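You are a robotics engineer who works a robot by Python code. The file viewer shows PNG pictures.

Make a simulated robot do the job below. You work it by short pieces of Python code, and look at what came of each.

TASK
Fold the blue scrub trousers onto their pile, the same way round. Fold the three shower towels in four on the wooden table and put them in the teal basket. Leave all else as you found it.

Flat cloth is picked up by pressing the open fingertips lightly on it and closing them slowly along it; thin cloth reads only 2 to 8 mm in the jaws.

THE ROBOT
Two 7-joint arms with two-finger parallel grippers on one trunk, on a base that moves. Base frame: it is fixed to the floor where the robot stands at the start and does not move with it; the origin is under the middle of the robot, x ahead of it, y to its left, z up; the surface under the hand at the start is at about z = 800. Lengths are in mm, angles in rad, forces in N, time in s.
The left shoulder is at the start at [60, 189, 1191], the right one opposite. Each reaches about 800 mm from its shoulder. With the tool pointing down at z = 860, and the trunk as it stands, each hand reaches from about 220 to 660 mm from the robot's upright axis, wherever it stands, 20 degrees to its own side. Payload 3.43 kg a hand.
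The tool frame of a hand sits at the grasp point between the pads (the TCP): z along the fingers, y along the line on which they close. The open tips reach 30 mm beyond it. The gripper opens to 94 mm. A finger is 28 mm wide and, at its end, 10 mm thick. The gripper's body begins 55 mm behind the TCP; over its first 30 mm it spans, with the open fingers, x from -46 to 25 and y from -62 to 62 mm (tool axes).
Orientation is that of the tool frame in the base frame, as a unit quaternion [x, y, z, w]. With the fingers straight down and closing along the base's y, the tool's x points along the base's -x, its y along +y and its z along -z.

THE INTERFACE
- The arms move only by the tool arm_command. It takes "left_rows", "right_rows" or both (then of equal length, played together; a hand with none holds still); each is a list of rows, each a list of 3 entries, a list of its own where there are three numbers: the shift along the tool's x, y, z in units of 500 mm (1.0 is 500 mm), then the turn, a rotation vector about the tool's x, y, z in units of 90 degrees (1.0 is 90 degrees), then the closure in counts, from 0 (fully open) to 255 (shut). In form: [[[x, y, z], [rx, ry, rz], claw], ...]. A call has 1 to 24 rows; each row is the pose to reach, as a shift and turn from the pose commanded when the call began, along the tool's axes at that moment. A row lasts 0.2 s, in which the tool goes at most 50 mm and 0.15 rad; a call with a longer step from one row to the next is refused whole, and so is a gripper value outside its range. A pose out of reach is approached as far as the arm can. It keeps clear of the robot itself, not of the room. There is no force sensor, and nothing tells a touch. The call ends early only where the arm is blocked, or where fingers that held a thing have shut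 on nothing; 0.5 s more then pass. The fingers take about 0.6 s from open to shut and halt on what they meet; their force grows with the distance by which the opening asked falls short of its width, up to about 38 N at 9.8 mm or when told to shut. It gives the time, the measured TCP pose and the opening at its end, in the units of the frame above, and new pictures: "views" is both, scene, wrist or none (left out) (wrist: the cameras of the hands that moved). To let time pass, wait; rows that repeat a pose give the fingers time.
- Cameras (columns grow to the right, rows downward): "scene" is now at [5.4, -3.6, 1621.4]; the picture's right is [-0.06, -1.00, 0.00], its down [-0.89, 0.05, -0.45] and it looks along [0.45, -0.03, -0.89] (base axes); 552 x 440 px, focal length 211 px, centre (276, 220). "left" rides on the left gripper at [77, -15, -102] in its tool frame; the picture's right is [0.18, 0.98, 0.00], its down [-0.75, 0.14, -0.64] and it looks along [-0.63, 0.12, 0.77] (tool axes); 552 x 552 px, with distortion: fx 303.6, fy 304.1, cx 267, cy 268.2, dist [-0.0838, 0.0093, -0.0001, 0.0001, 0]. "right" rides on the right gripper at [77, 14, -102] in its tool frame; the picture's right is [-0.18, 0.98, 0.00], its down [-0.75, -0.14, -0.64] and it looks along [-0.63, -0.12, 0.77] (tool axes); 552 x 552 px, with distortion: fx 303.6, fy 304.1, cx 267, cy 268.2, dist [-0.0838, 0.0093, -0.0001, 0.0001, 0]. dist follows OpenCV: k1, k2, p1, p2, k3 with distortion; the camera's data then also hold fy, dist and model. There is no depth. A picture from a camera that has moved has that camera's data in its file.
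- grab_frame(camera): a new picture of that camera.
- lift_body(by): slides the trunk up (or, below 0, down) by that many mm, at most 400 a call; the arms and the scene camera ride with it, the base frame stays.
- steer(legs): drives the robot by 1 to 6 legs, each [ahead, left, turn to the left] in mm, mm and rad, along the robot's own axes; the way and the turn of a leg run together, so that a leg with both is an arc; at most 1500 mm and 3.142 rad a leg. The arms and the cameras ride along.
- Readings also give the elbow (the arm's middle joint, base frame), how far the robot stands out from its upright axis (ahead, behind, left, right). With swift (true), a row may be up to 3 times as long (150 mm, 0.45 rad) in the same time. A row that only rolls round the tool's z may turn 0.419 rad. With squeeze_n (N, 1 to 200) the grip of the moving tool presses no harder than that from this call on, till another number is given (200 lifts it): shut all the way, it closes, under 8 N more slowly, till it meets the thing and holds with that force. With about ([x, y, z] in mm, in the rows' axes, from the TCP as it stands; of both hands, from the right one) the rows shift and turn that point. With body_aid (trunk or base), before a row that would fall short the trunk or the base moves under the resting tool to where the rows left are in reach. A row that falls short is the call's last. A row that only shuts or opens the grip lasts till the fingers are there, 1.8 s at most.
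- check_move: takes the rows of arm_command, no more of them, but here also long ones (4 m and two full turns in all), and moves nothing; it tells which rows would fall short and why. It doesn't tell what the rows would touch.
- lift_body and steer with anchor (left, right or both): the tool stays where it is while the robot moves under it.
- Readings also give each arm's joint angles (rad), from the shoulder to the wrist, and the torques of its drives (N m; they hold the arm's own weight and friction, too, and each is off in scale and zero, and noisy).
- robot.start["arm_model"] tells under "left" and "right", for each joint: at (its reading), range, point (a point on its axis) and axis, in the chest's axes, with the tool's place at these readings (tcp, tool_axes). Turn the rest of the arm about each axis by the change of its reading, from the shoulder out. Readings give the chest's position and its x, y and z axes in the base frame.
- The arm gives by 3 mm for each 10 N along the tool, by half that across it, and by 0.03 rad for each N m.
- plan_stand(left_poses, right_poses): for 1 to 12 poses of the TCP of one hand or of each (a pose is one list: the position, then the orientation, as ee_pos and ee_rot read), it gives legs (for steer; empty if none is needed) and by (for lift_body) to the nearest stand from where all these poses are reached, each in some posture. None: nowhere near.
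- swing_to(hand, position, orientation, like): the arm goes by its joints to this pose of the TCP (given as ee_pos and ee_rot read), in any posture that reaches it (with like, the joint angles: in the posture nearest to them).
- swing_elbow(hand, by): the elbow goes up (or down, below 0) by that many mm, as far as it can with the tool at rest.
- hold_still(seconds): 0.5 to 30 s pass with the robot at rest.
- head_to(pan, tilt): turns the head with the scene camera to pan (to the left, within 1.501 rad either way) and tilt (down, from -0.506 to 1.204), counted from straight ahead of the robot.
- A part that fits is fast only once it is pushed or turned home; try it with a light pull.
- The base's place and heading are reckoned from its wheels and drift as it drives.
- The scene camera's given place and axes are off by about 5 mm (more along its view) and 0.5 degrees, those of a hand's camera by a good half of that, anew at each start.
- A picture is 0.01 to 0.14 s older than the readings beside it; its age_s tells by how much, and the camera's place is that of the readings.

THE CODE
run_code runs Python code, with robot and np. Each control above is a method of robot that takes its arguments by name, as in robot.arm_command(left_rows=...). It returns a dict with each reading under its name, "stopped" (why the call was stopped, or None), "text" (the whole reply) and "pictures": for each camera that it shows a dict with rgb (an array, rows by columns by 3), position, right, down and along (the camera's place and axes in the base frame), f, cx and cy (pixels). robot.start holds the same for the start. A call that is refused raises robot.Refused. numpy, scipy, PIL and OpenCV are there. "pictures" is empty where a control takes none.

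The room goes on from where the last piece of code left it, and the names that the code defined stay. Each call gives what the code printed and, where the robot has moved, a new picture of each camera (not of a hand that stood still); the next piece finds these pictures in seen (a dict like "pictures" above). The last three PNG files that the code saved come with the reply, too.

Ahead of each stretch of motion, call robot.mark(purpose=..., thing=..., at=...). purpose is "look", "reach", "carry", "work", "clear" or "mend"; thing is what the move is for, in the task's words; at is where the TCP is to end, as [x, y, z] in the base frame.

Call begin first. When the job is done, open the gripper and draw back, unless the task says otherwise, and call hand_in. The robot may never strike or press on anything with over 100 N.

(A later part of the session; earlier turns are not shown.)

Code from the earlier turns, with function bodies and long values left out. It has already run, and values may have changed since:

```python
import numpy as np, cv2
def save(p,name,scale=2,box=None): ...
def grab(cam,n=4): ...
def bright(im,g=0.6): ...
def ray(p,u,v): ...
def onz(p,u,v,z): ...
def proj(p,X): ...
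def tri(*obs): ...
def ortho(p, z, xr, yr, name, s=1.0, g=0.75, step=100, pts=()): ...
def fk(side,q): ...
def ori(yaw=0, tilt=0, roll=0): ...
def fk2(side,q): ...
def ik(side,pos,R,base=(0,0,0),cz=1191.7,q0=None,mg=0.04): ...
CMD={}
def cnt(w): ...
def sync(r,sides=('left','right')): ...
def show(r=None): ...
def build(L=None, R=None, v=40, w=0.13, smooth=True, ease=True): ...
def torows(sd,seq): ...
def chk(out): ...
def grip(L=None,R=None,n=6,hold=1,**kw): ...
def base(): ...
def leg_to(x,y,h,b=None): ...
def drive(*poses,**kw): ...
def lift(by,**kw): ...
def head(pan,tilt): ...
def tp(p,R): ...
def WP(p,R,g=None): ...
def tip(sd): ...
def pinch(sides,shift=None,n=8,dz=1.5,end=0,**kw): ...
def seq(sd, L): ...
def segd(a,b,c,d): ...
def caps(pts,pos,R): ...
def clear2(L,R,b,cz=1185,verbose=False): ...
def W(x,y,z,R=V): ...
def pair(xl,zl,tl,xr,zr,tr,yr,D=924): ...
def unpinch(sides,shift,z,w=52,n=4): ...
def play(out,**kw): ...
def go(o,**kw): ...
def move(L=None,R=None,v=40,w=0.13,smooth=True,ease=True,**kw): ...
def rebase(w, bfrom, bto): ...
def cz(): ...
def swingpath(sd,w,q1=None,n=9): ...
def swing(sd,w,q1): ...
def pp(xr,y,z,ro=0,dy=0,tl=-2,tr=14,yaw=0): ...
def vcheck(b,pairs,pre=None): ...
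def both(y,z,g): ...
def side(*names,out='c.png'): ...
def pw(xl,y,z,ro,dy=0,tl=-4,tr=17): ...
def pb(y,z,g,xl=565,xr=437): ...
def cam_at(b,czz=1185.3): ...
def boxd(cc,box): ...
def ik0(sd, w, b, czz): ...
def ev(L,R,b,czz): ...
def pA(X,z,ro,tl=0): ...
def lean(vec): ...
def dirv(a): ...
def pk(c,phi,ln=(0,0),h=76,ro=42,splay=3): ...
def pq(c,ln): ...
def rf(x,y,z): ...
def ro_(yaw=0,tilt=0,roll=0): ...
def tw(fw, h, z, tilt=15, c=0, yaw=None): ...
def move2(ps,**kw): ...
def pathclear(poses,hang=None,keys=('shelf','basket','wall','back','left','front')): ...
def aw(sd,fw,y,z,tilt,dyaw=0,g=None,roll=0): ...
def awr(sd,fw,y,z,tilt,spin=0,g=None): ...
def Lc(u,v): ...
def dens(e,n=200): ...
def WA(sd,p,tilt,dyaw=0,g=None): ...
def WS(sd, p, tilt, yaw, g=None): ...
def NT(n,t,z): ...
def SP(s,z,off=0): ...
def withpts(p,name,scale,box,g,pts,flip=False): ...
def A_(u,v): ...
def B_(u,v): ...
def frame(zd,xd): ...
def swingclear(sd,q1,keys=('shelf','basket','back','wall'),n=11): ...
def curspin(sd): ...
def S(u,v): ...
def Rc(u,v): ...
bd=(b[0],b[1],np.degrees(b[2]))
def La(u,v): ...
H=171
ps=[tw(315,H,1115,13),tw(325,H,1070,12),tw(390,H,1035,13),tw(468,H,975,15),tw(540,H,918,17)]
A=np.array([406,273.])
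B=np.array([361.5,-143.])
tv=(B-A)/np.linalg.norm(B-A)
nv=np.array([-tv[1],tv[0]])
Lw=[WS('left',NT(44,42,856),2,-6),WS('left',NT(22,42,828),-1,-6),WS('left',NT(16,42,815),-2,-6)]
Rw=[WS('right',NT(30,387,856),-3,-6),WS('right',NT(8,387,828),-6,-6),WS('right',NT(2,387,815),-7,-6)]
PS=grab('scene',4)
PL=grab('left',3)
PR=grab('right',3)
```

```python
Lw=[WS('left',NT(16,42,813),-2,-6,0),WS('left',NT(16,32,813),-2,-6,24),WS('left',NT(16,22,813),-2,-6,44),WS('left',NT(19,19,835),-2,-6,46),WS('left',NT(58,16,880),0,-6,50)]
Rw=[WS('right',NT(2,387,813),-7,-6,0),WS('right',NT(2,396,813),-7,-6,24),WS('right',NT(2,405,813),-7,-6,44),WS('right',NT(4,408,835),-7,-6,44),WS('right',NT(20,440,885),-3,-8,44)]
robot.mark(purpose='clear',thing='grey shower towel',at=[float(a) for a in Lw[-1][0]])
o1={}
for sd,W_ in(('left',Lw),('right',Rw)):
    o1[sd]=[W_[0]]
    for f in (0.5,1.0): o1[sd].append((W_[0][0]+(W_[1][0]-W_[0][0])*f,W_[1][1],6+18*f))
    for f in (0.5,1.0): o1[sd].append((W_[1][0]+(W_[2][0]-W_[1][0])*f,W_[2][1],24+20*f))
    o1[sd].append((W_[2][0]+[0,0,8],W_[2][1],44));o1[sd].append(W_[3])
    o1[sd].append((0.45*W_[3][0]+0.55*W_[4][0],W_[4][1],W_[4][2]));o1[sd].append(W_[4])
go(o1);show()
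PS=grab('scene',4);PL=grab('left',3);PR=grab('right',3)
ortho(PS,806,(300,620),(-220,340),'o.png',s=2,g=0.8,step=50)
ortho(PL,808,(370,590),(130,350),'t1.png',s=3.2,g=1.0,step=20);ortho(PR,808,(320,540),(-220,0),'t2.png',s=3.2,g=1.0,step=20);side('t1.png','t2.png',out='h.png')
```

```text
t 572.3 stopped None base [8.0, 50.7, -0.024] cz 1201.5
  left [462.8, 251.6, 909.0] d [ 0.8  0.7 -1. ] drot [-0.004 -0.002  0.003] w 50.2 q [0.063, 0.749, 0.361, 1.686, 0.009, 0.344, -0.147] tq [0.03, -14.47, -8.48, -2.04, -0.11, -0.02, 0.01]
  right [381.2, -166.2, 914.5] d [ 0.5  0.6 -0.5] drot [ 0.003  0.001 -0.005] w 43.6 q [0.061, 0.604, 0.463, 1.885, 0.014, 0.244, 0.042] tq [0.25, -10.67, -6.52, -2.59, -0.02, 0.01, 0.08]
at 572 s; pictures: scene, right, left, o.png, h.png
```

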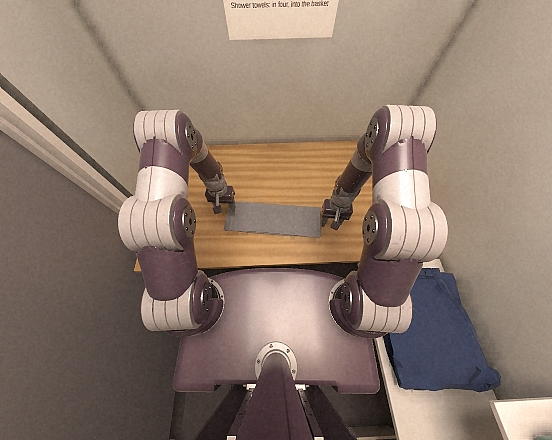

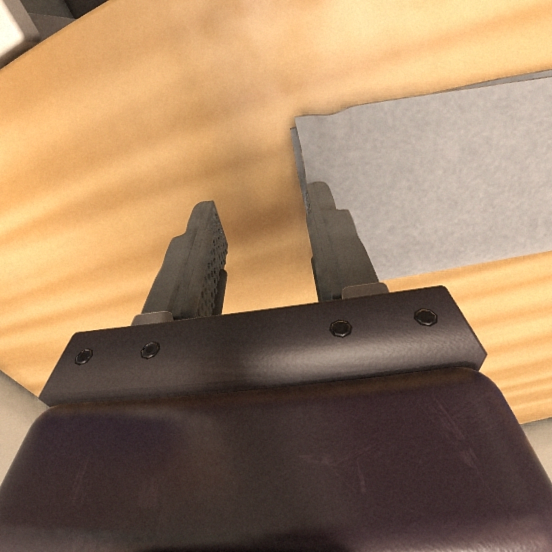

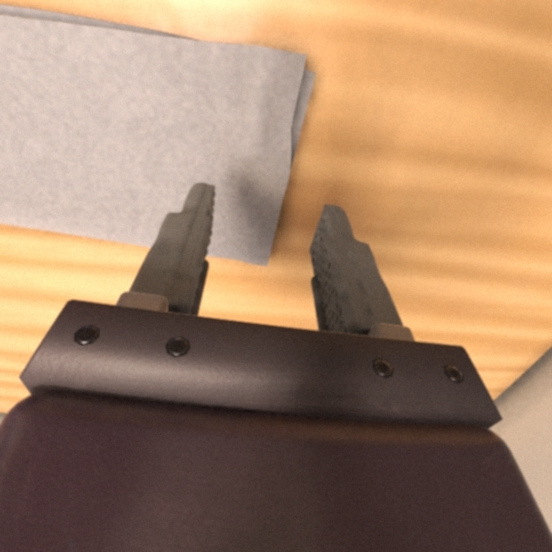

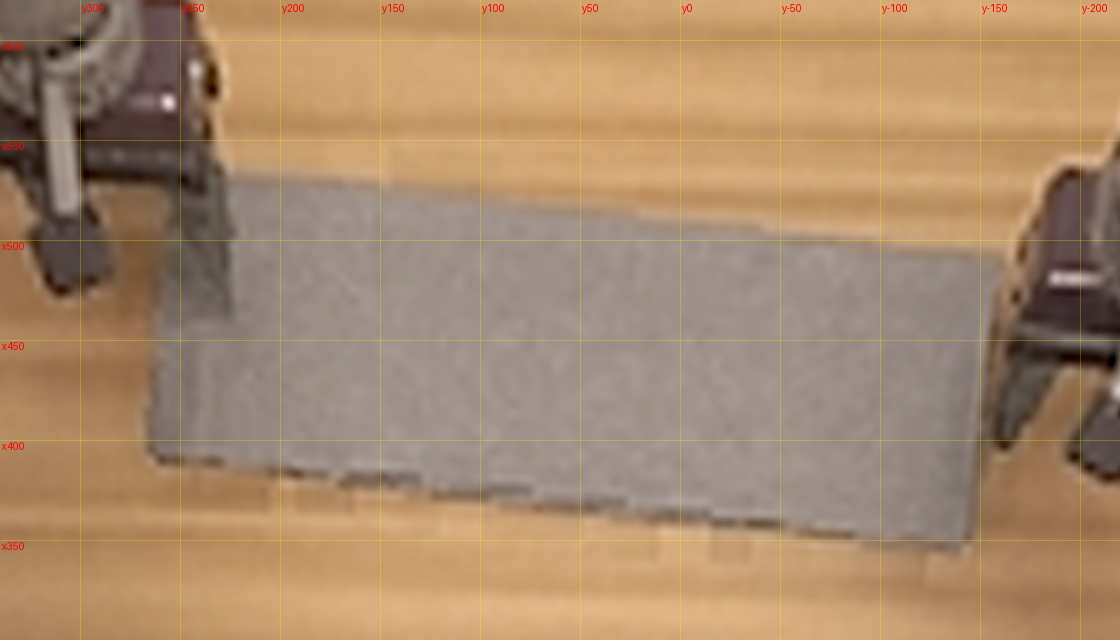

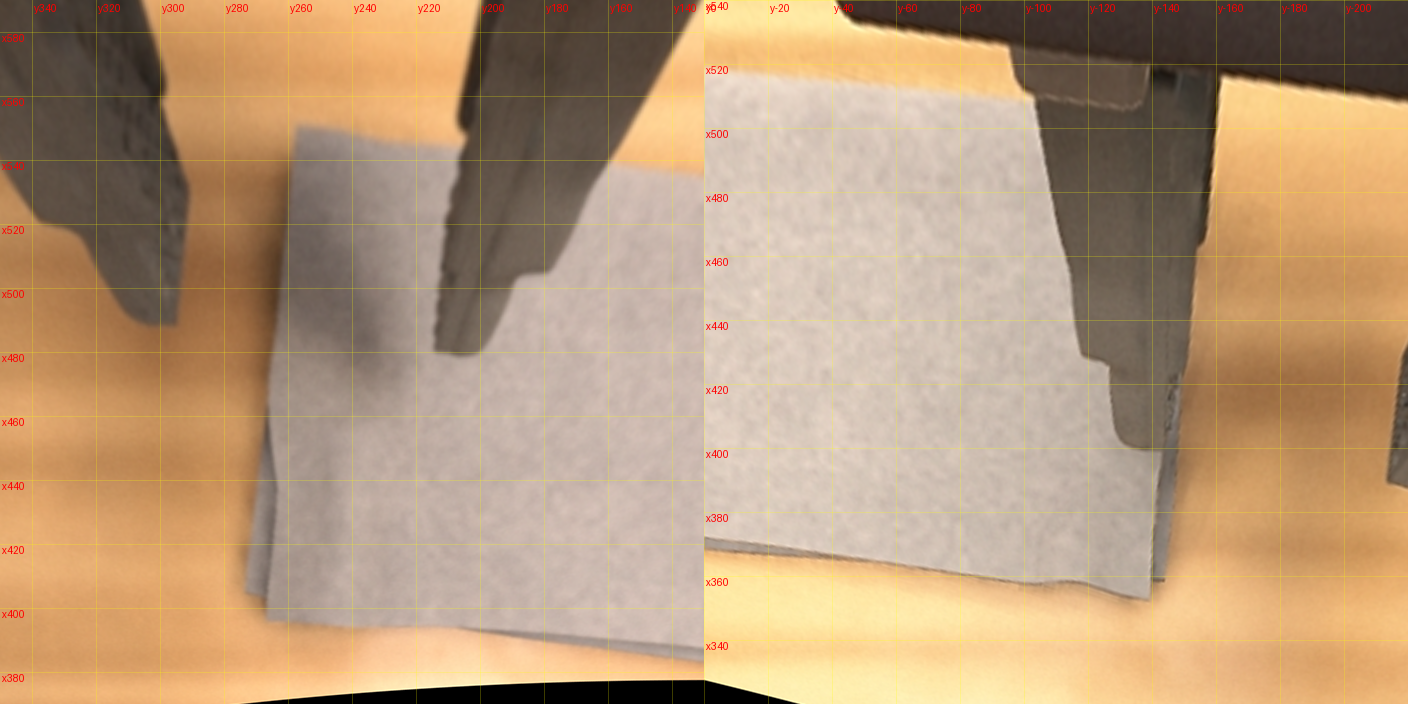

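```python
E0=np.array([474,265.]);E1=np.array([430,-150.]);uu=(E1-E0)/np.linalg.norm(E1-E0);print(np.linalg.norm(E1-E0))
b=base();bd=(b[0],b[1],np.degrees(b[2]))
for Ra in (aw('right',290,-330,965,0,g=44),aw('right',285,-360,965,0,g=44)):
    print([ev(w,Ra,bd,cz()) for w in (WP(SP(375,824),ori(-6,4,-10)),WP(SP(411,826),ori(-6,5,-12)))])
Ra=aw('right',285,-350,965,0,g=44)
RL=ori(-6,1,-5)
robot.mark(purpose="reach",thing="grey shower towel",at=[float(a) for a in WP(SP(20,801.5),RL)[0]])
move(L=[WP(SP(18,835),RL,50),WP(SP(20,801.5),RL,50)],R=[aw('right',330,-290,930,-2,g=44),Ra],v=28);show()
pinch(('left',),{'left':(*(10*uu),0)},n=7,dz=1);show()
robot.mark(purpose="work",thing="grey shower towel (second fold)",at=[float(a) for a in WP(SP(375,824),RL)[0]])
move(L=[WP(SP(95,880),ori(-6,1,-3))],v=28);show()
```

```text
417.3260116503643
[{'err': [0, 0], 'arms': 143, 'shelf': 210, 'wall': 267, 'q': [[0.3, 0.4, 0.3], [-0.0, 0.3, 0.0]]}, {'err': [0, 0], 'arms': 116, 'shelf': 210, 'wall': 267, 'q': [[0.3, 0.4, 0.4], [-0.0, 0.3, 0.0]]}]
[{'err': [0, 0], 'arms': 151, 'shelf': 210, 'wall': 240, 'q': [[0.3, 0.4, 0.3], [-0.0, 0.3, 0.0]]}, {'err': [0, 0], 'arms': 137, 'shelf': 210, 'wall': 240, 'q': [[0.3, 0.4, 0.4], [-0.0, 0.3, 0.0]]}]
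t 574.3 stopped None base [8.0, 50.7, -0.024] cz 1201.6
  left [472.8, 248.6, 834.0] d [1.2 0.8 2.6] drot [0.    0.001 0.001] w 50.2 q [0.098, 0.965, 0.412, 1.491, 0.319, 0.288, -0.482] tq [-0.29, -11.85, -6.5, -1.33, -0.1, -0.24, -0.01]
  right [284.1, -306.0, 994.3] d [-0.4  0.  -0.7] drot [ 0.001  0.004 -0.   ] w 43.6 q [0.614, 0.276, 0.443, 2.152, -0.005, 0.274, 0.007] tq [0.0, -7.77, -6.14, -3.08, -0.04, -0.03, 0.09]
t 576.0 stopped None base [8.1, 50.7, -0.024] cz 1201.5
  left [474.0, 239.4, 836.4] d [3.4 1.6 4. ] drot [-0.002 -0.005  0.002] w 8.1 q [0.077, 0.955, 0.414, 1.496, 0.335, 0.283, -0.475] tq [-0.95, -9.15, -3.75, 0.32, -0.14, 0.4, 0.01]
  right [284.2, -305.9, 994.4] d [-0.3  0.1 -0.6] drot [0.001 0.004 0.   ] w 43.6 q [0.614, 0.276, 0.443, 2.152, -0.009, 0.276, 0.01] tq [0.39, -8.34, -6.0, -2.93, 0.0, -0.12, 0.08]
t 577.5 stopped None base [8.0, 50.7, -0.024] cz 1201.5
  left [463.9, 172.1, 908.8] d [ 0.3 -0.  -1.2] drot [ 0.003  0.    -0.001] w 7.7 q [-0.115, 0.757, 0.356, 1.676, 0.148, 0.335, -0.099] tq [0.62, -14.36, -9.13, -2.84, -0.1, 0.03, -0.03]
  right [284.9, -306.0, 995.2] d [0.4 0.  0.2] drot [0.    0.006 0.   ] w 43.6 q [0.613, 0.272, 0.442, 2.154, -0.009, 0.278, 0.012] tq [0.39, -8.14, -5.99, -2.94, -0.01, -0.13, 0.09]
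at 578 s; pictures: scene, right, left
```

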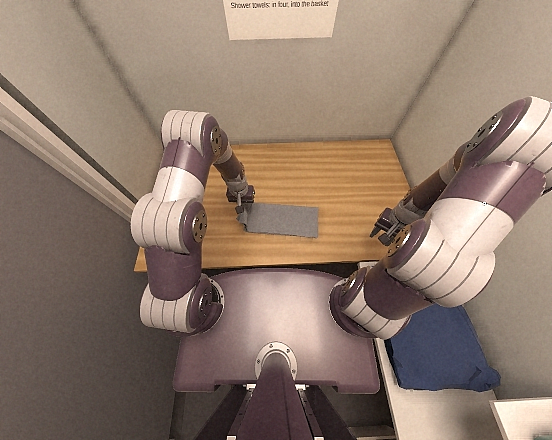

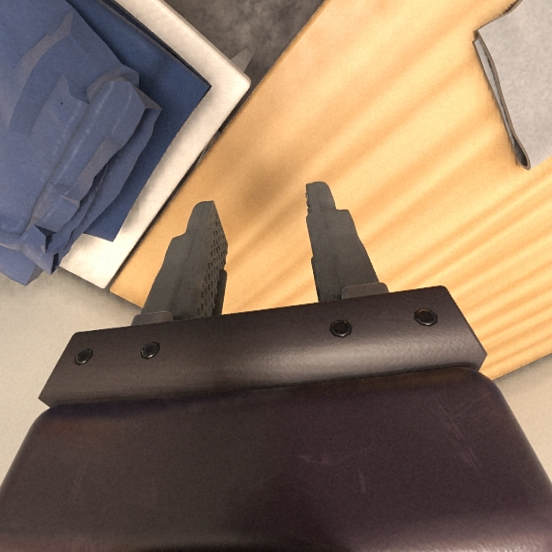

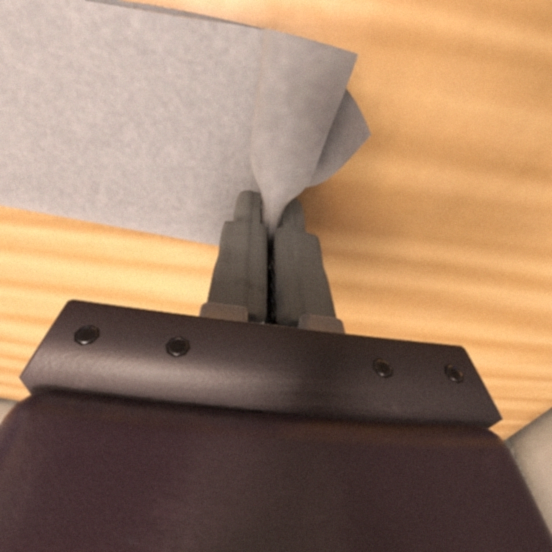

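```python
move(L=[WP(SP(190,955),ori(-6,2,-4)),WP(SP(285,905),ori(-6,3,-8)),WP(SP(350,840),ori(-6,4,-10))],v=28);show()
PS=grab('scene',3);PL=grab('left',3);PR=grab('right',3)
ortho(PL,807,(320,580),(-200,100),'o.png',s=3.2,g=1.0,step=50,pts=[SP(375,0),SP(417,0)])
```

```text
t 580.7 stopped None base [8.0, 50.7, -0.024] cz 1201.5
  left [436.3, -77.7, 868.7] d [ 0.7 -0.  -0.8] drot [0.008 0.002 0.004] w 7.7 q [-0.642, 1.009, 0.29, 1.367, 0.318, 0.344, 0.272] tq [0.26, -17.28, -9.51, -3.09, 0.08, -0.28, -0.07]
  right [284.8, -306.3, 995.0] d [ 0.3 -0.3  0. ] drot [0.002 0.006 0.   ] w 43.6 q [0.613, 0.274, 0.442, 2.154, -0.009, 0.278, 0.01] tq [0.5, -8.13, -5.99, -2.98, 0.01, -0.08, 0.05]
at 581 s; pictures: scene, left, o.png
```

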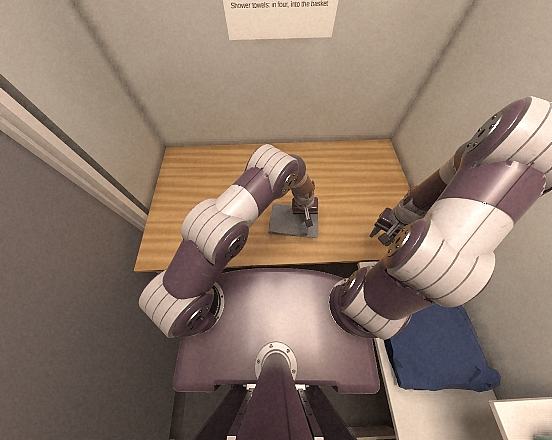

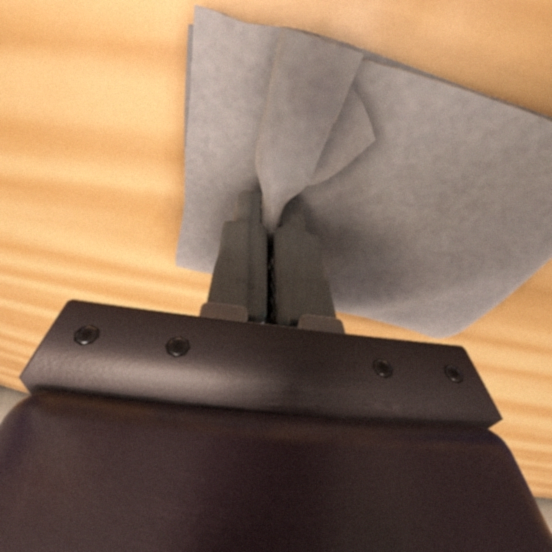

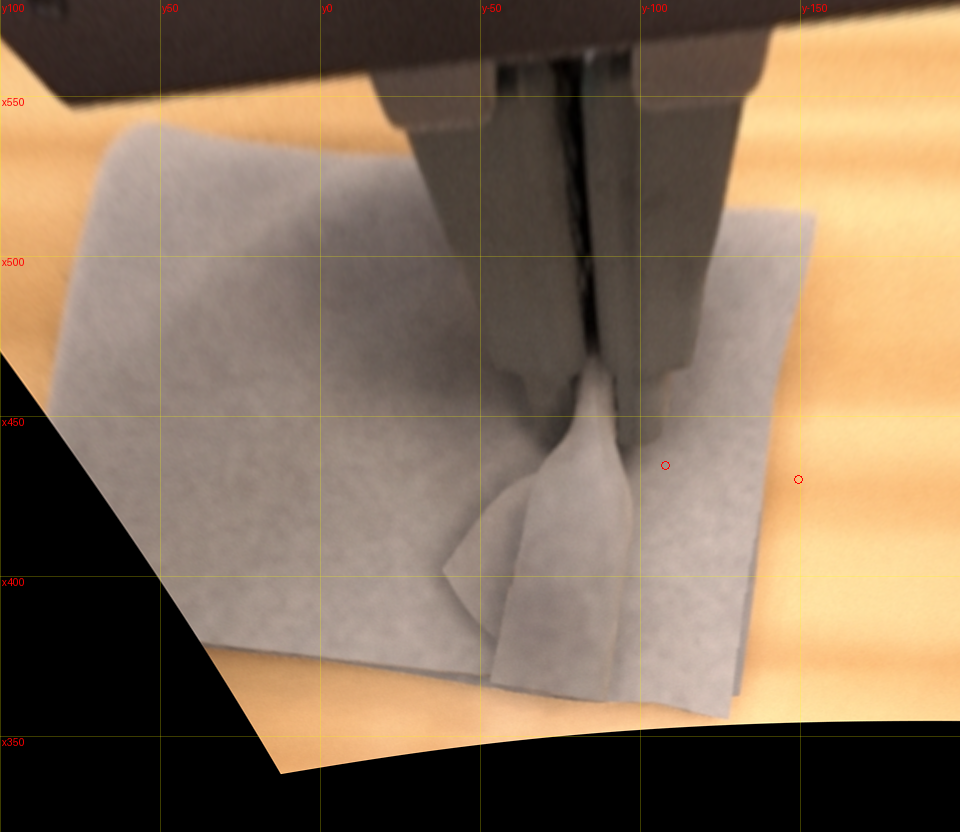

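```python
RL=ori(-6,4,-10);R2=ori(-6,5,-12)
o={'left':[WP(SP(357,829),RL,0),WP(SP(362,824),RL,0),WP(SP(364,824),RL,20),WP(SP(370,825),RL,34),WP(SP(384,825),RL,34),WP(SP(399,826),R2,34),WP(SP(401,850),R2,38),WP(SP(380,882),ori(-6,5,-9),44),WP(SP(337,898),ori(-6,4,-6),50),WP(SP(295,900),ori(-6,3,-5),56),WP(SP(255,900),ori(-6,3,-5),58),WP(SP(226,898),ori(-6,3,-5),58)]}
robot.mark(purpose="clear",thing="grey shower towel",at=[float(a) for a in o['left'][-1][0]])
go(o);show()
PS=grab('scene',6);PR=grab('right',4);PL=grab('left',4)
ortho(PL,813,(320,580),(-200,130),'o.png',s=3.2,g=1.0,step=50)
save(bright(PR['rgb'][::-1,::-1],0.9),'a.png',4,(0,350,180,552))
```

```text
t 583.6 stopped None base [8.0, 50.7, -0.024] cz 1204.3
  left [449.9, 42.6, 926.7] d [ 1.  -0.4 -1.1] drot [-0.002  0.002 -0.001] w 56.5 q [-0.419, 0.784, 0.276, 1.665, 0.201, 0.344, 0.152] tq [-0.48, -14.93, -9.07, -2.98, -0.1, -0.07, -0.01]
  right [284.7, -306.1, 994.7] d [ 0.2 -0.1 -0.3] drot [0.002 0.006 0.   ] w 43.6 q [0.614, 0.251, 0.494, 2.121, -0.007, 0.279, 0.009] tq [0.3, -7.86, -6.21, -3.02, -0.09, -0.12, 0.1]
at 584 s; pictures: scene, left, o.png, a.png
```

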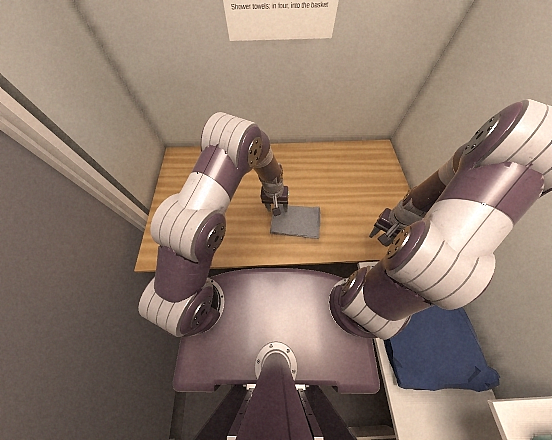

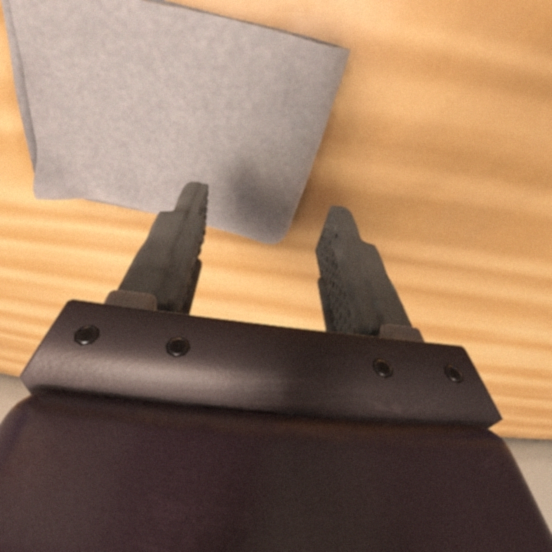

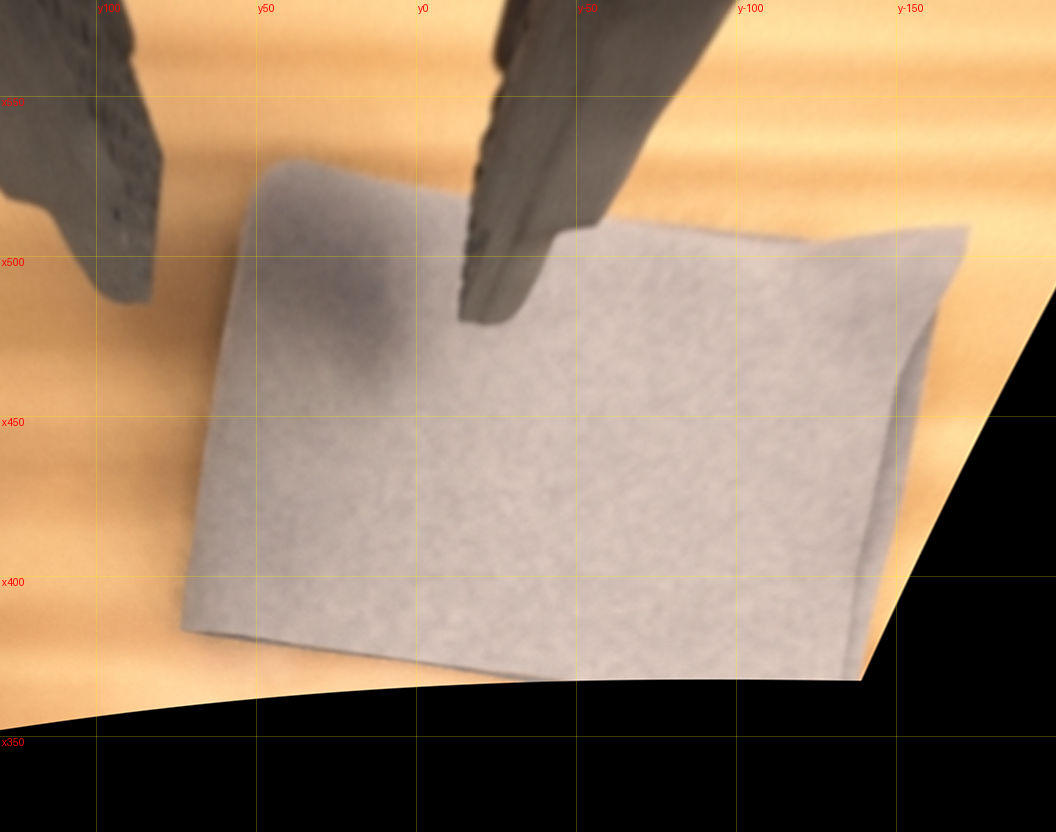

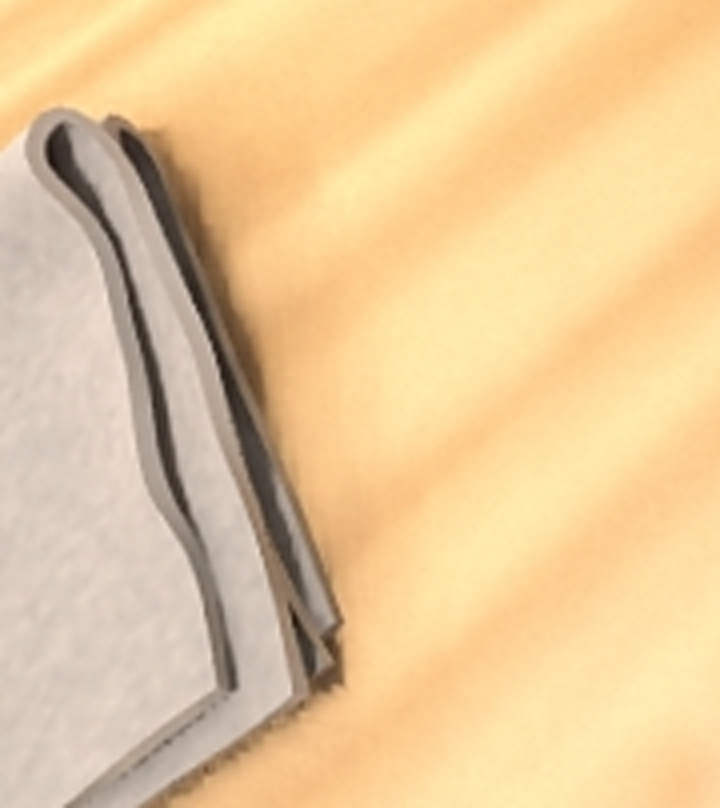

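```python
RL=ori(-9,12,-7)
Lw=[WP((449,42,850),RL,58),WP((452,40,807),RL,58)]
Rw=[aw('right',285,-325,975,0,g=44),aw('right',285,-300,985,0,g=44)]
for l,r_ in zip(Lw,Rw): print(ev(l,r_,bd,cz()))
robot.mark(purpose="reach",thing="grey shower towel (folded)",at=[float(a) for a in Lw[-1][0]])
move(L=Lw,R=Rw,v=24,w=0.11);show()
pinch(('left',),{'left':(-1.2,-7.9,0)},n=7,dz=1);show()
robot.mark(purpose="carry",thing="grey shower towel (folded)",at=[-260.,-495.,1215.])
move(L=[WP((442,-15,900),ori(-11,12,-3)),WP((425,10,1010),ori(-13,15,0))],v=30);show()
PL=grab('left',2);save(bright(PL['rgb'],0.9),'a.png',3,(120,0,420,280))
```

```text
{'err': [0, 0], 'arms': 207, 'shelf': 210, 'wall': 272, 'q': [[0.4, 0.1, -0.1], [-0.0, 0.3, 0.0]]}
{'err': [0, 0], 'arms': 205, 'shelf': 210, 'wall': 296, 'q': [[-0.6, -0.1, 0.8], [-0.0, 0.3, 0.0]]}
t 585.1 stopped None base [8.0, 50.8, -0.024] cz 1204.5
  left [447.2, 45.2, 838.4] d [0.7 0.6 2.3] drot [-0.003  0.001  0.   ] w 56.2 q [-0.419, 0.714, 0.881, 1.246, 0.777, 0.089, -0.492] tq [-0.61, -10.63, -6.62, -2.05, 0.01, -0.07, -0.04]
  right [285.3, -256.4, 1015.2] d [-0.4 -0.3  0.2] drot [ 0.001  0.004 -0.004] w 43.6 q [0.456, 0.143, 0.487, 2.224, -0.002, 0.293, 0.003] tq [0.86, -6.54, -5.79, -3.35, 0.07, -0.02, 0.05]
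t 587.0 stopped None base [8.1, 50.8, -0.024] cz 1204.3
  left [447.5, 37.7, 841.2] d [2.2 1.  4.1] drot [-0.005 -0.001  0.   ] w 14.2 q [-0.436, 0.731, 0.834, 1.278, 0.766, 0.084, -0.461] tq [-1.05, -8.68, -4.04, -0.28, -0.13, 0.62, -0.06]
  right [285.5, -255.4, 1015.0] d [-0.2  0.7  0. ] drot [ 0.001  0.004 -0.004] w 43.6 q [0.452, 0.141, 0.487, 2.225, 0.002, 0.293, 0.005] tq [0.46, -7.17, -5.86, -2.95, 0.0, -0.1, 0.08]
t 589.5 stopped None base [8.0, 50.7, -0.024] cz 1204.2
  left [418.8, 12.3, 1037.8] d [ 1.4  0.6 -1.2] drot [-0.005  0.006  0.006] w 12.8 q [-0.597, 0.668, -0.197, 2.155, -0.335, 0.291, 0.716] tq [-0.18, -12.73, -7.77, -3.47, -0.32, -0.16, -0.13]
  right [285.9, -255.9, 1014.8] d [ 0.2  0.2 -0.2] drot [ 0.003  0.003 -0.004] w 43.6 q [0.452, 0.141, 0.485, 2.225, 0.002, 0.293, 0.005] tq [0.42, -7.12, -5.79, -2.92, -0.04, -0.15, 0.1]
at 591 s; pictures: scene, right, left, a.png
```

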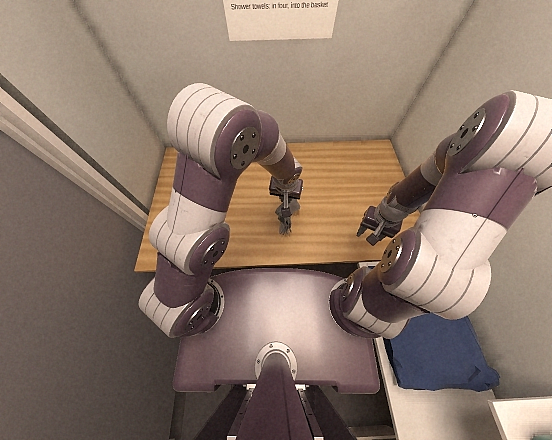

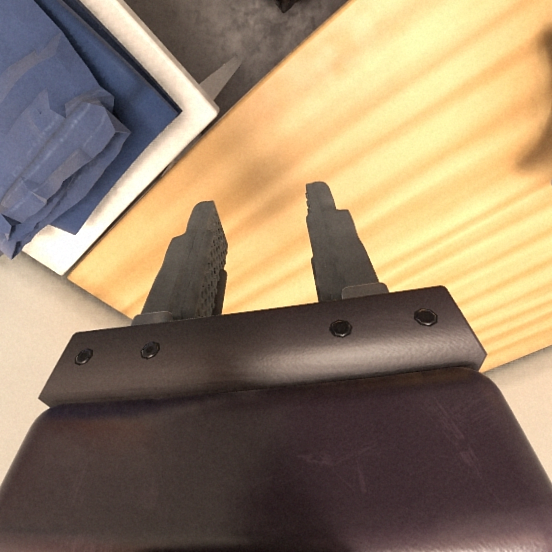

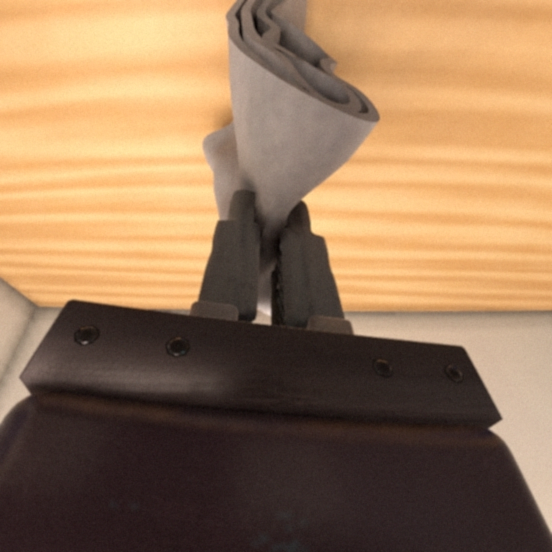

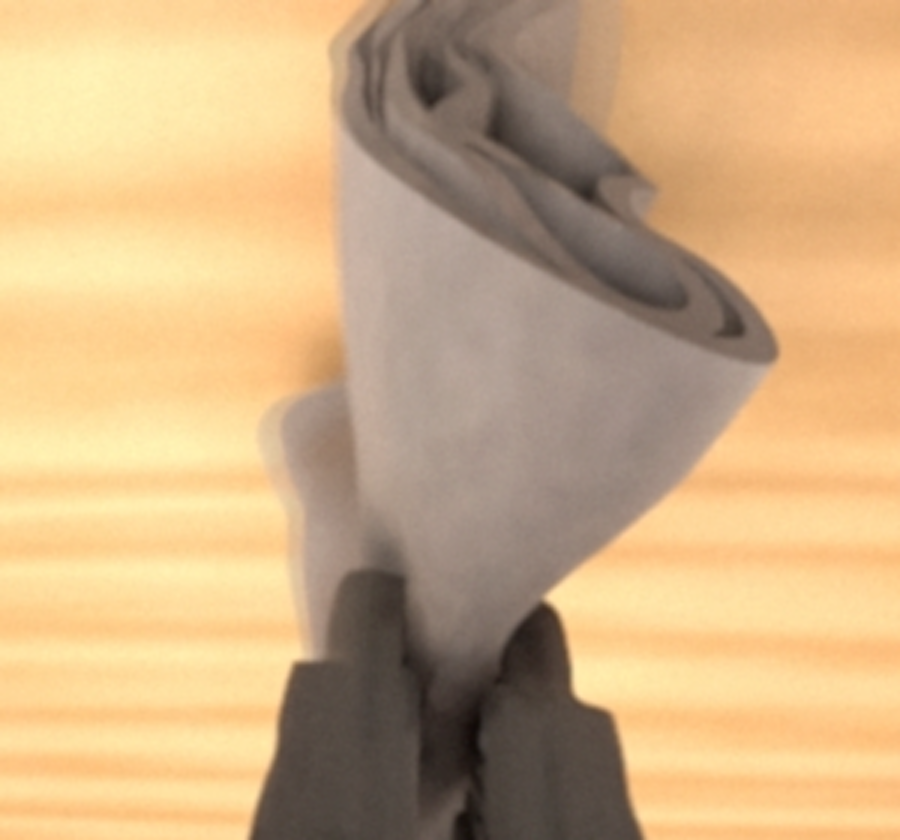

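```python
w1=WP(rf(405,5,1110),ro_(-14,19));w2=WP(rf(385,55,1222),ro_(-8,27))
print(ev(w2,CMD['right'],bd,cz()))
move(L=[w1,w2],v=34);lift(min(225,1420-cz()));show()
best=None
for mid in[(-400,220,-45),(-440,200,-55),(-380,180,-50),(-420,240,-50),(-330,200,-35)]:
    legs=[(mid[0],mid[1],np.radians(mid[2])),(-470,14,np.radians(-90))];pc=pathclear(legs);print(mid,pc)
print(tip('left'))
```

```text
{'err': [0, 0], 'arms': 215, 'shelf': 210, 'wall': 296, 'q': [[-0.2, 0.7, 0.5], [-0.0, 0.3, 0.0]]}
t 597.5 stopped None base [8.1, 50.7, -0.024] cz 1416.9
  left [381.6, 98.6, 1463.0] d [0. 0. 0.] drot [0. 0. 0.] w 12.8 q [-0.492, 0.051, -0.353, 2.342, -0.255, 0.674, 0.52] tq [-0.16, -6.59, -6.17, -5.59, -0.22, -0.42, 0.03]
  right [286.1, -256.0, 1230.1] d [0. 0. 0.] drot [0. 0. 0.] w 43.6 q [0.454, 0.195, 0.387, 2.283, 0.002, 0.281, 0.005] tq [0.49, -7.43, -5.78, -2.64, 0.02, -0.02, 0.05]
(-400, 220, -45) {'shelf': 96, 'basket': 71, 'wall': 236, 'back': 75, 'left': 207, 'front': 507}
(-440, 200, -55) {'shelf': 78, 'basket': 26, 'wall': 231, 'back': 75, 'left': 259, 'front': 507}
(-380, 180, -50) {'shelf': 80, 'basket': 39, 'wall': 236, 'back': 75, 'left': 263, 'front': 507}
(-420, 240, -50) {'shelf': 94, 'basket': 61, 'wall': 236, 'back': 75, 'left': 203, 'front': 507}
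(-330, 200, -35) {'shelf': 86, 'basket': 48, 'wall': 236, 'back': 75, 'left': 199, 'front': 507}
[ 395.00336513   96.38073245 1436.25257667]
at 598 s; pictures: scene, right, left
```

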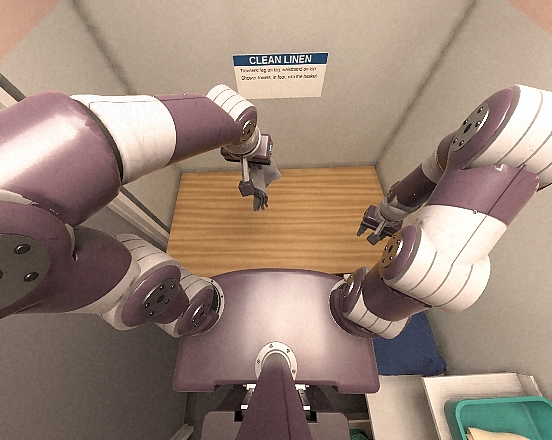

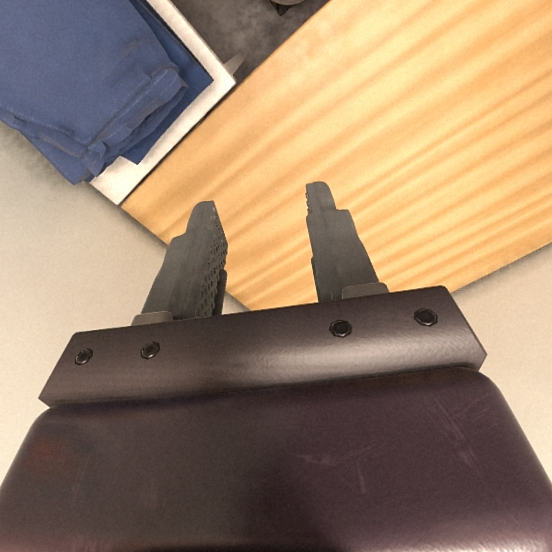

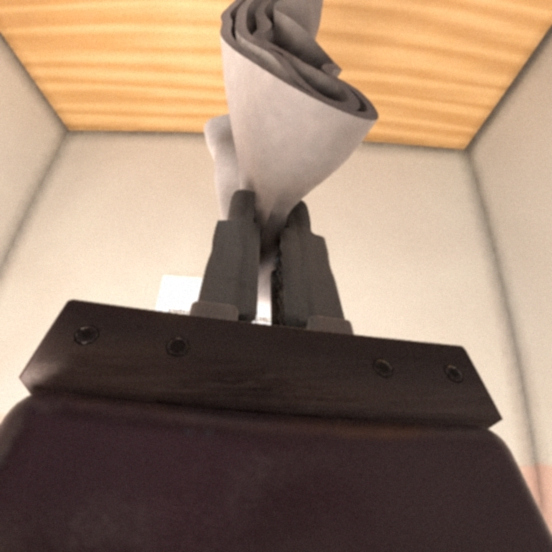

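```python
r=drive((-400,220,np.radians(-45)),(-470,14,np.radians(-90)));show()
PS=grab('scene',3);PL=grab('left',2)
ortho(PS,1195,(-580,-80),(-680,-300),'t1.png',1.8,step=50,g=0.9);ortho(PL,1195,(-580,-80),(-680,-300),'t2.png',1.8,step=50,g=0.9);side('t1.png','t2.png')
ortho(PS,1160,(-580,-80),(-680,-300),'t1.png',1.8,step=50,g=0.9);ortho(PL,1160,(-580,-80),(-680,-300),'t2.png',1.8,step=50,g=0.9);side('t1.png','t2.png',out='b.png')
```

```text
t 602.8 stopped None base [-470.5, 25.4, -1.549] cz 1416.7
  left [-408.0, -349.3, 1463.3] d [0. 0. 0.] drot [0. 0. 0.] w 12.2 q [-0.494, 0.052, -0.354, 2.339, -0.262, 0.677, 0.531] tq [0.04, -6.7, -5.88, -5.23, -0.38, -0.54, -0.22]
  right [-766.7, -269.5, 1229.7] d [0. 0. 0.] drot [0. 0. 0.] w 43.6 q [0.456, 0.194, 0.387, 2.285, 0.005, 0.283, 0.0] tq [0.15, -7.02, -5.49, -2.99, -0.06, -0.05, 0.12]
at 605 s; pictures: scene, right, left, c.png, b.png
```

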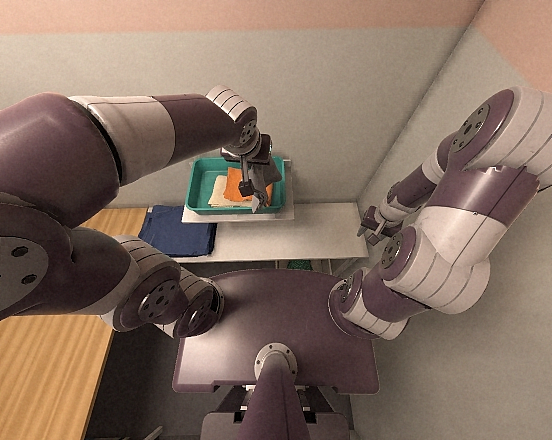

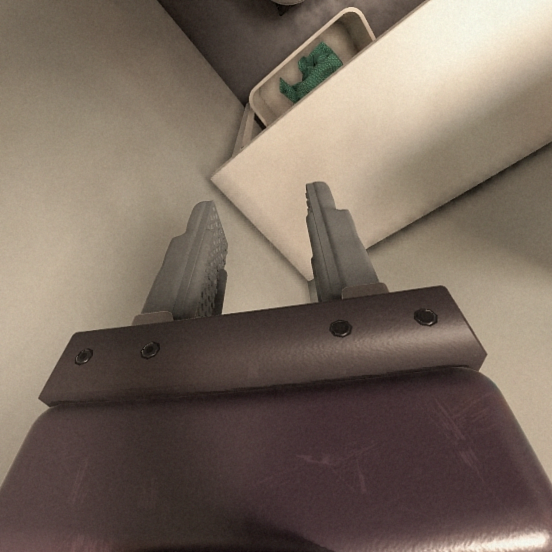

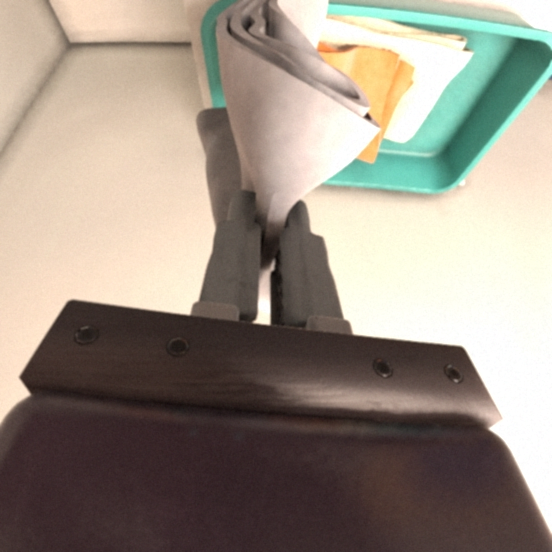

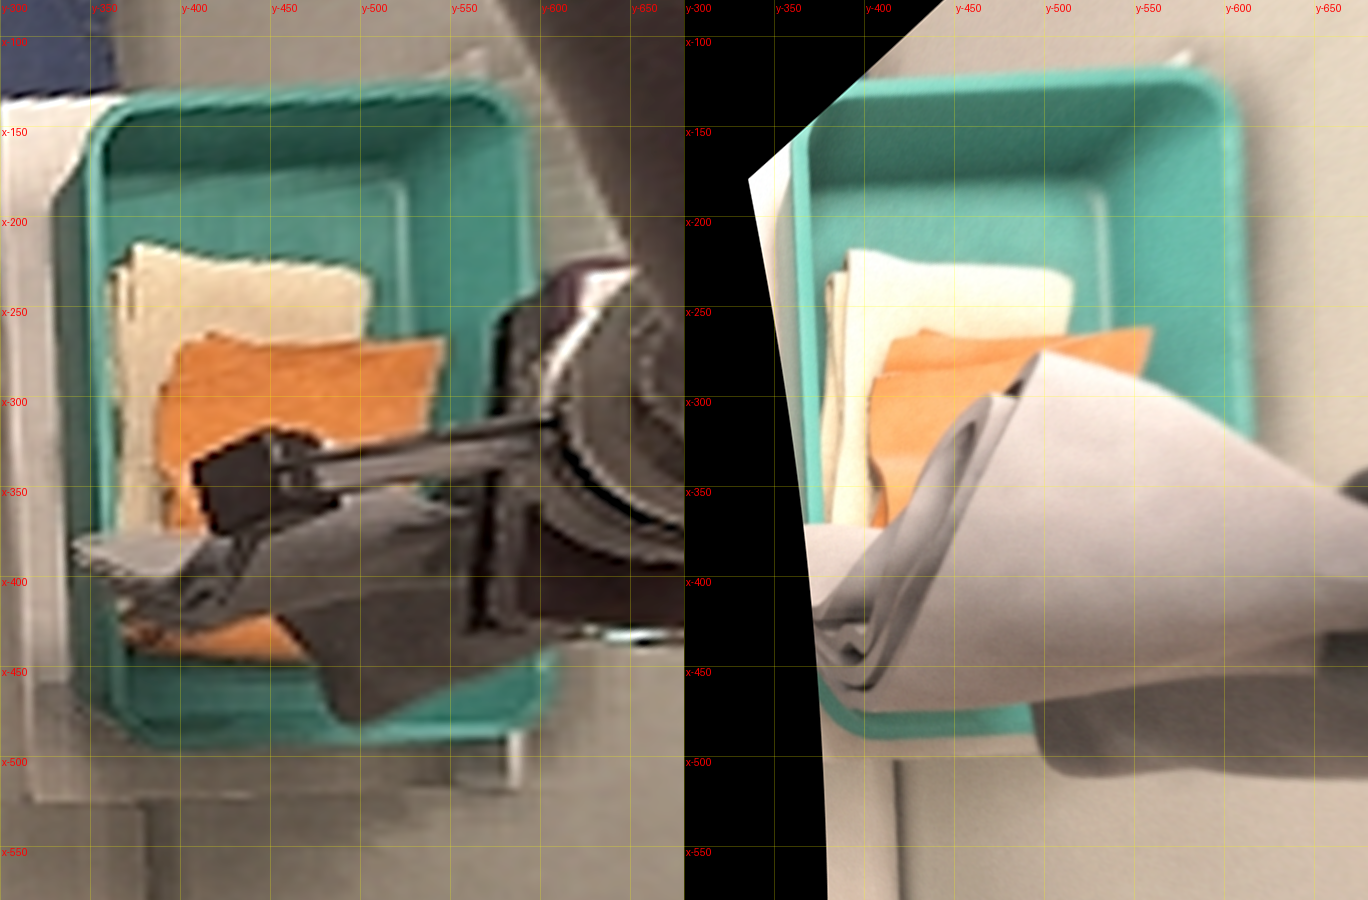

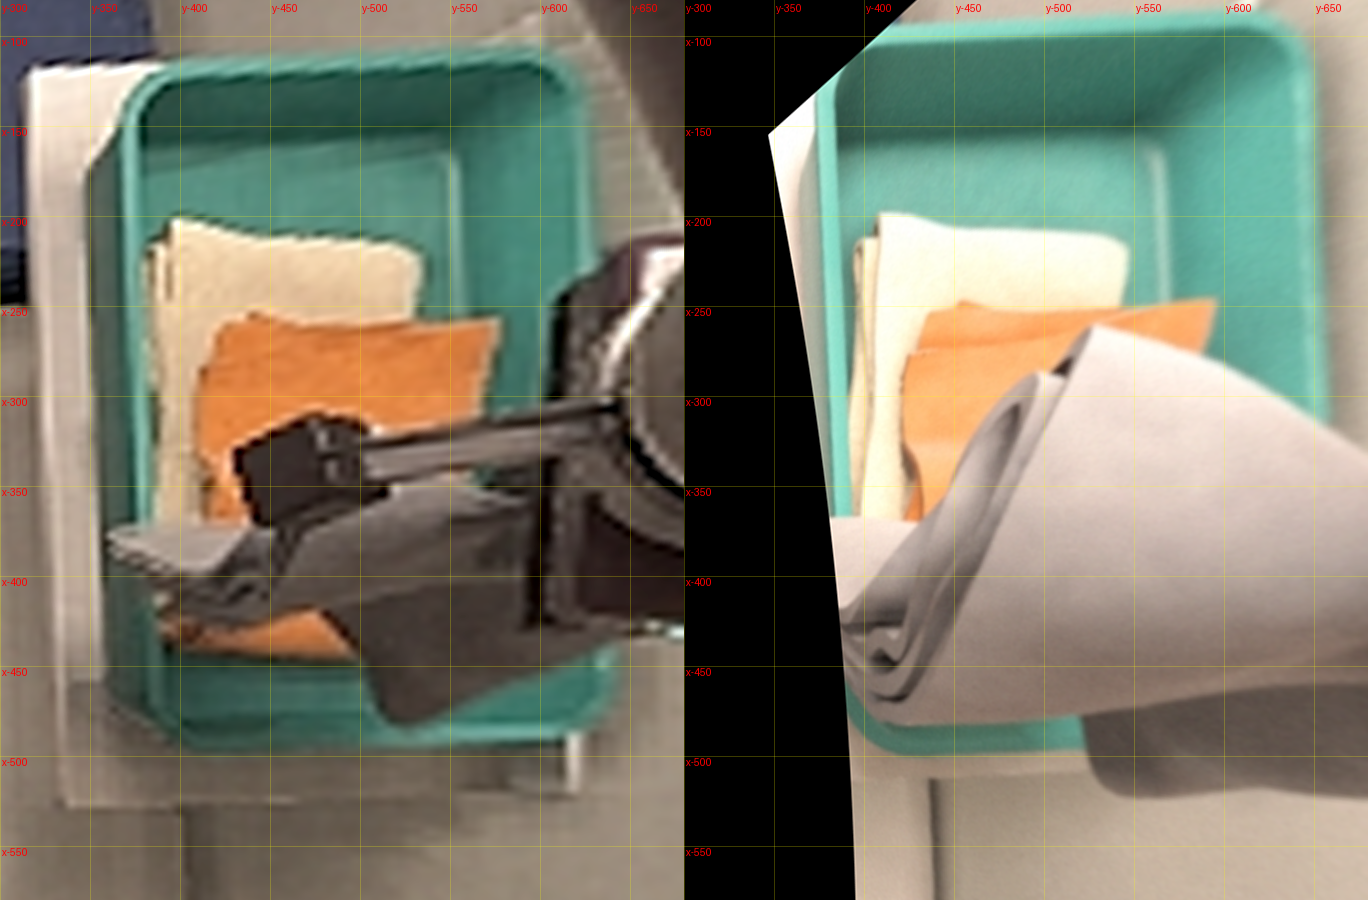

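```python
Lw=[WP((-404,-415,1435),ori(-88,26)),WP((-398,-462,1422),ori(-79,24)),WP((-396,-468,1385),ori(-75,22)),WP((-370,-472,1340),ori(-76,20)),WP((-305,-480,1260),ori(-82,17)),WP((-246,-486,1194),ori(-88,14,-3))]
b=base();bd=(b[0],b[1],np.degrees(b[2]))
for w in Lw: print(ev(w,CMD['right'],bd,cz()))
robot.mark(purpose="carry",thing="grey shower towel (into the teal basket)",at=[float(a) for a in Lw[-1][0]])
move(L=Lw,v=23,w=0.1);show()
PS=grab('scene',3);PL=grab('left',2);save(PS,'a.png',7,(170,135,310,235))
```

```text
{'err': [0, 0], 'arms': 228, 'shelf': 222, 'wall': 192, 'q': [[-0.3, 0.8, 0.6], [0.0, 0.3, -0.0]]}
{'err': [0, 0], 'arms': 231, 'shelf': 216, 'wall': 145, 'q': [[-0.3, 0.8, 0.7], [0.0, 0.3, -0.0]]}
{'err': [0, 0], 'arms': 226, 'shelf': 179, 'wall': 139, 'q': [[-0.3, 0.8, 0.8], [0.0, 0.3, -0.0]]}
{'err': [0, 0], 'arms': 230, 'shelf': 134, 'wall': 134, 'q': [[-0.3, 0.7, 0.7], [0.0, 0.3, -0.0]]}
{'err': [0, 0], 'arms': 237, 'shelf': 55, 'wall': 126, 'q': [[-0.2, 0.4, 0.4], [0.0, 0.3, -0.0]]}
{'err': [0, 0], 'arms': 238, 'shelf': -11, 'wall': 119, 'q': [[0.2, 0.4, -0.3], [0.0, 0.3, -0.0]]}
t 609.0 stopped None base [-470.5, 25.4, -1.549] cz 1416.9
  left [-242.8, -477.9, 1222.9] d [ 1.9  0.8 -0.2] drot [-0.001 -0.002  0.005] w 12.2 q [0.098, 0.744, -0.084, 1.957, 0.241, 0.291, -0.304] tq [-0.6, -14.04, -8.74, -3.58, -0.25, -0.18, -0.17]
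  right [-764.6, -268.5, 1230.8] d [2.1 1.  1.1] drot [-0.001  0.002  0.   ] w 43.6 q [0.454, 0.194, 0.387, 2.285, 0.002, 0.283, 0.003] tq [0.38, -6.94, -5.41, -3.11, -0.06, -0.08, 0.11]
at 609 s; pictures: scene, left, a.png
```

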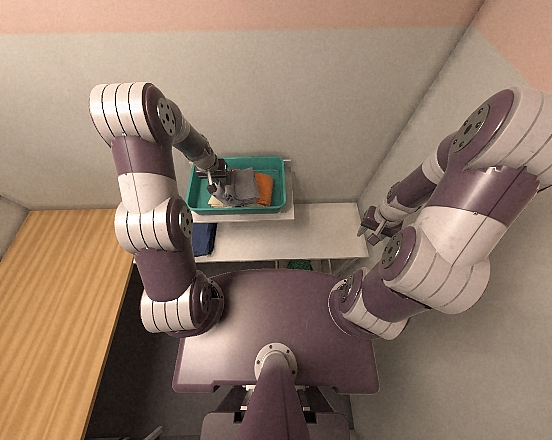

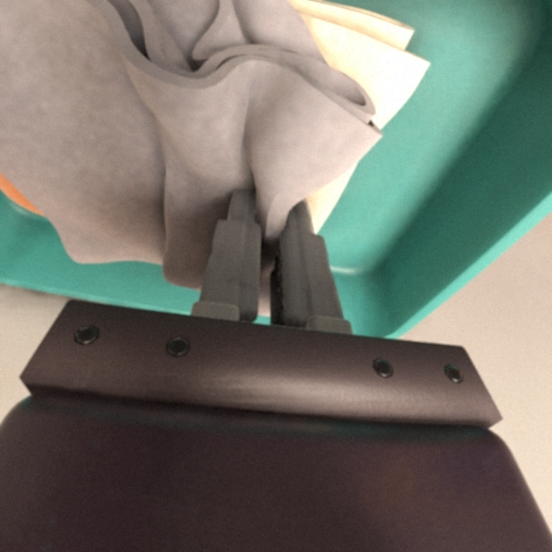

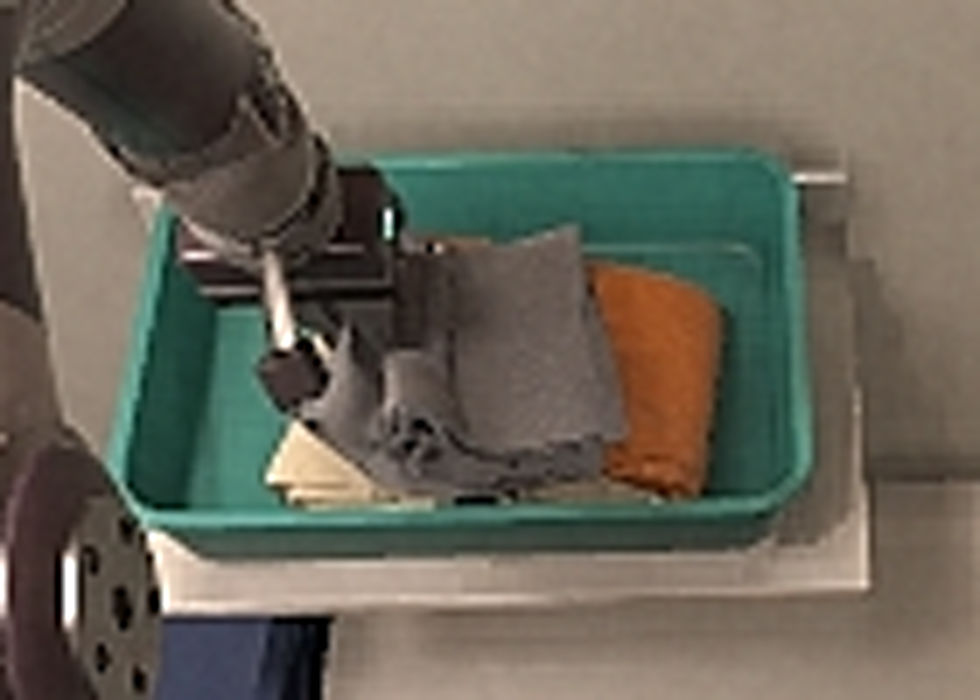

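```python
robot.mark(purpose="carry",thing="grey shower towel (into the teal basket)",at=[-203.,-482.,1225.])
move(L=[WP((-243,-488,1240),ori(-88,13,-3)),WP((-232,-490,1258),ori(-88,12,-2))],v=18)
PS=grab('scene',2);PL=grab('left',2);save(PS,'a.png',7,(170,135,310,235));show()
```

```text
t 610.7 stopped None base [-470.5, 25.4, -1.549] cz 1416.9
  left [-228.7, -482.4, 1288.0] d [2.5 1.3 0.7] drot [0.002 0.005 0.002] w 12.2 q [0.122, 0.654, -0.152, 1.899, 0.115, 0.539, -0.199] tq [-0.15, -14.32, -8.74, -4.57, -0.29, -0.16, -0.16]
  right [-764.6, -268.6, 1230.8] d [2.1 0.9 1.1] drot [-0.001  0.002  0.   ] w 43.6 q [0.454, 0.192, 0.387, 2.285, 0.002, 0.283, 0.003] tq [0.48, -6.98, -5.51, -2.98, -0.03, -0.11, 0.08]
at 611 s; pictures: scene, left, a.png
```

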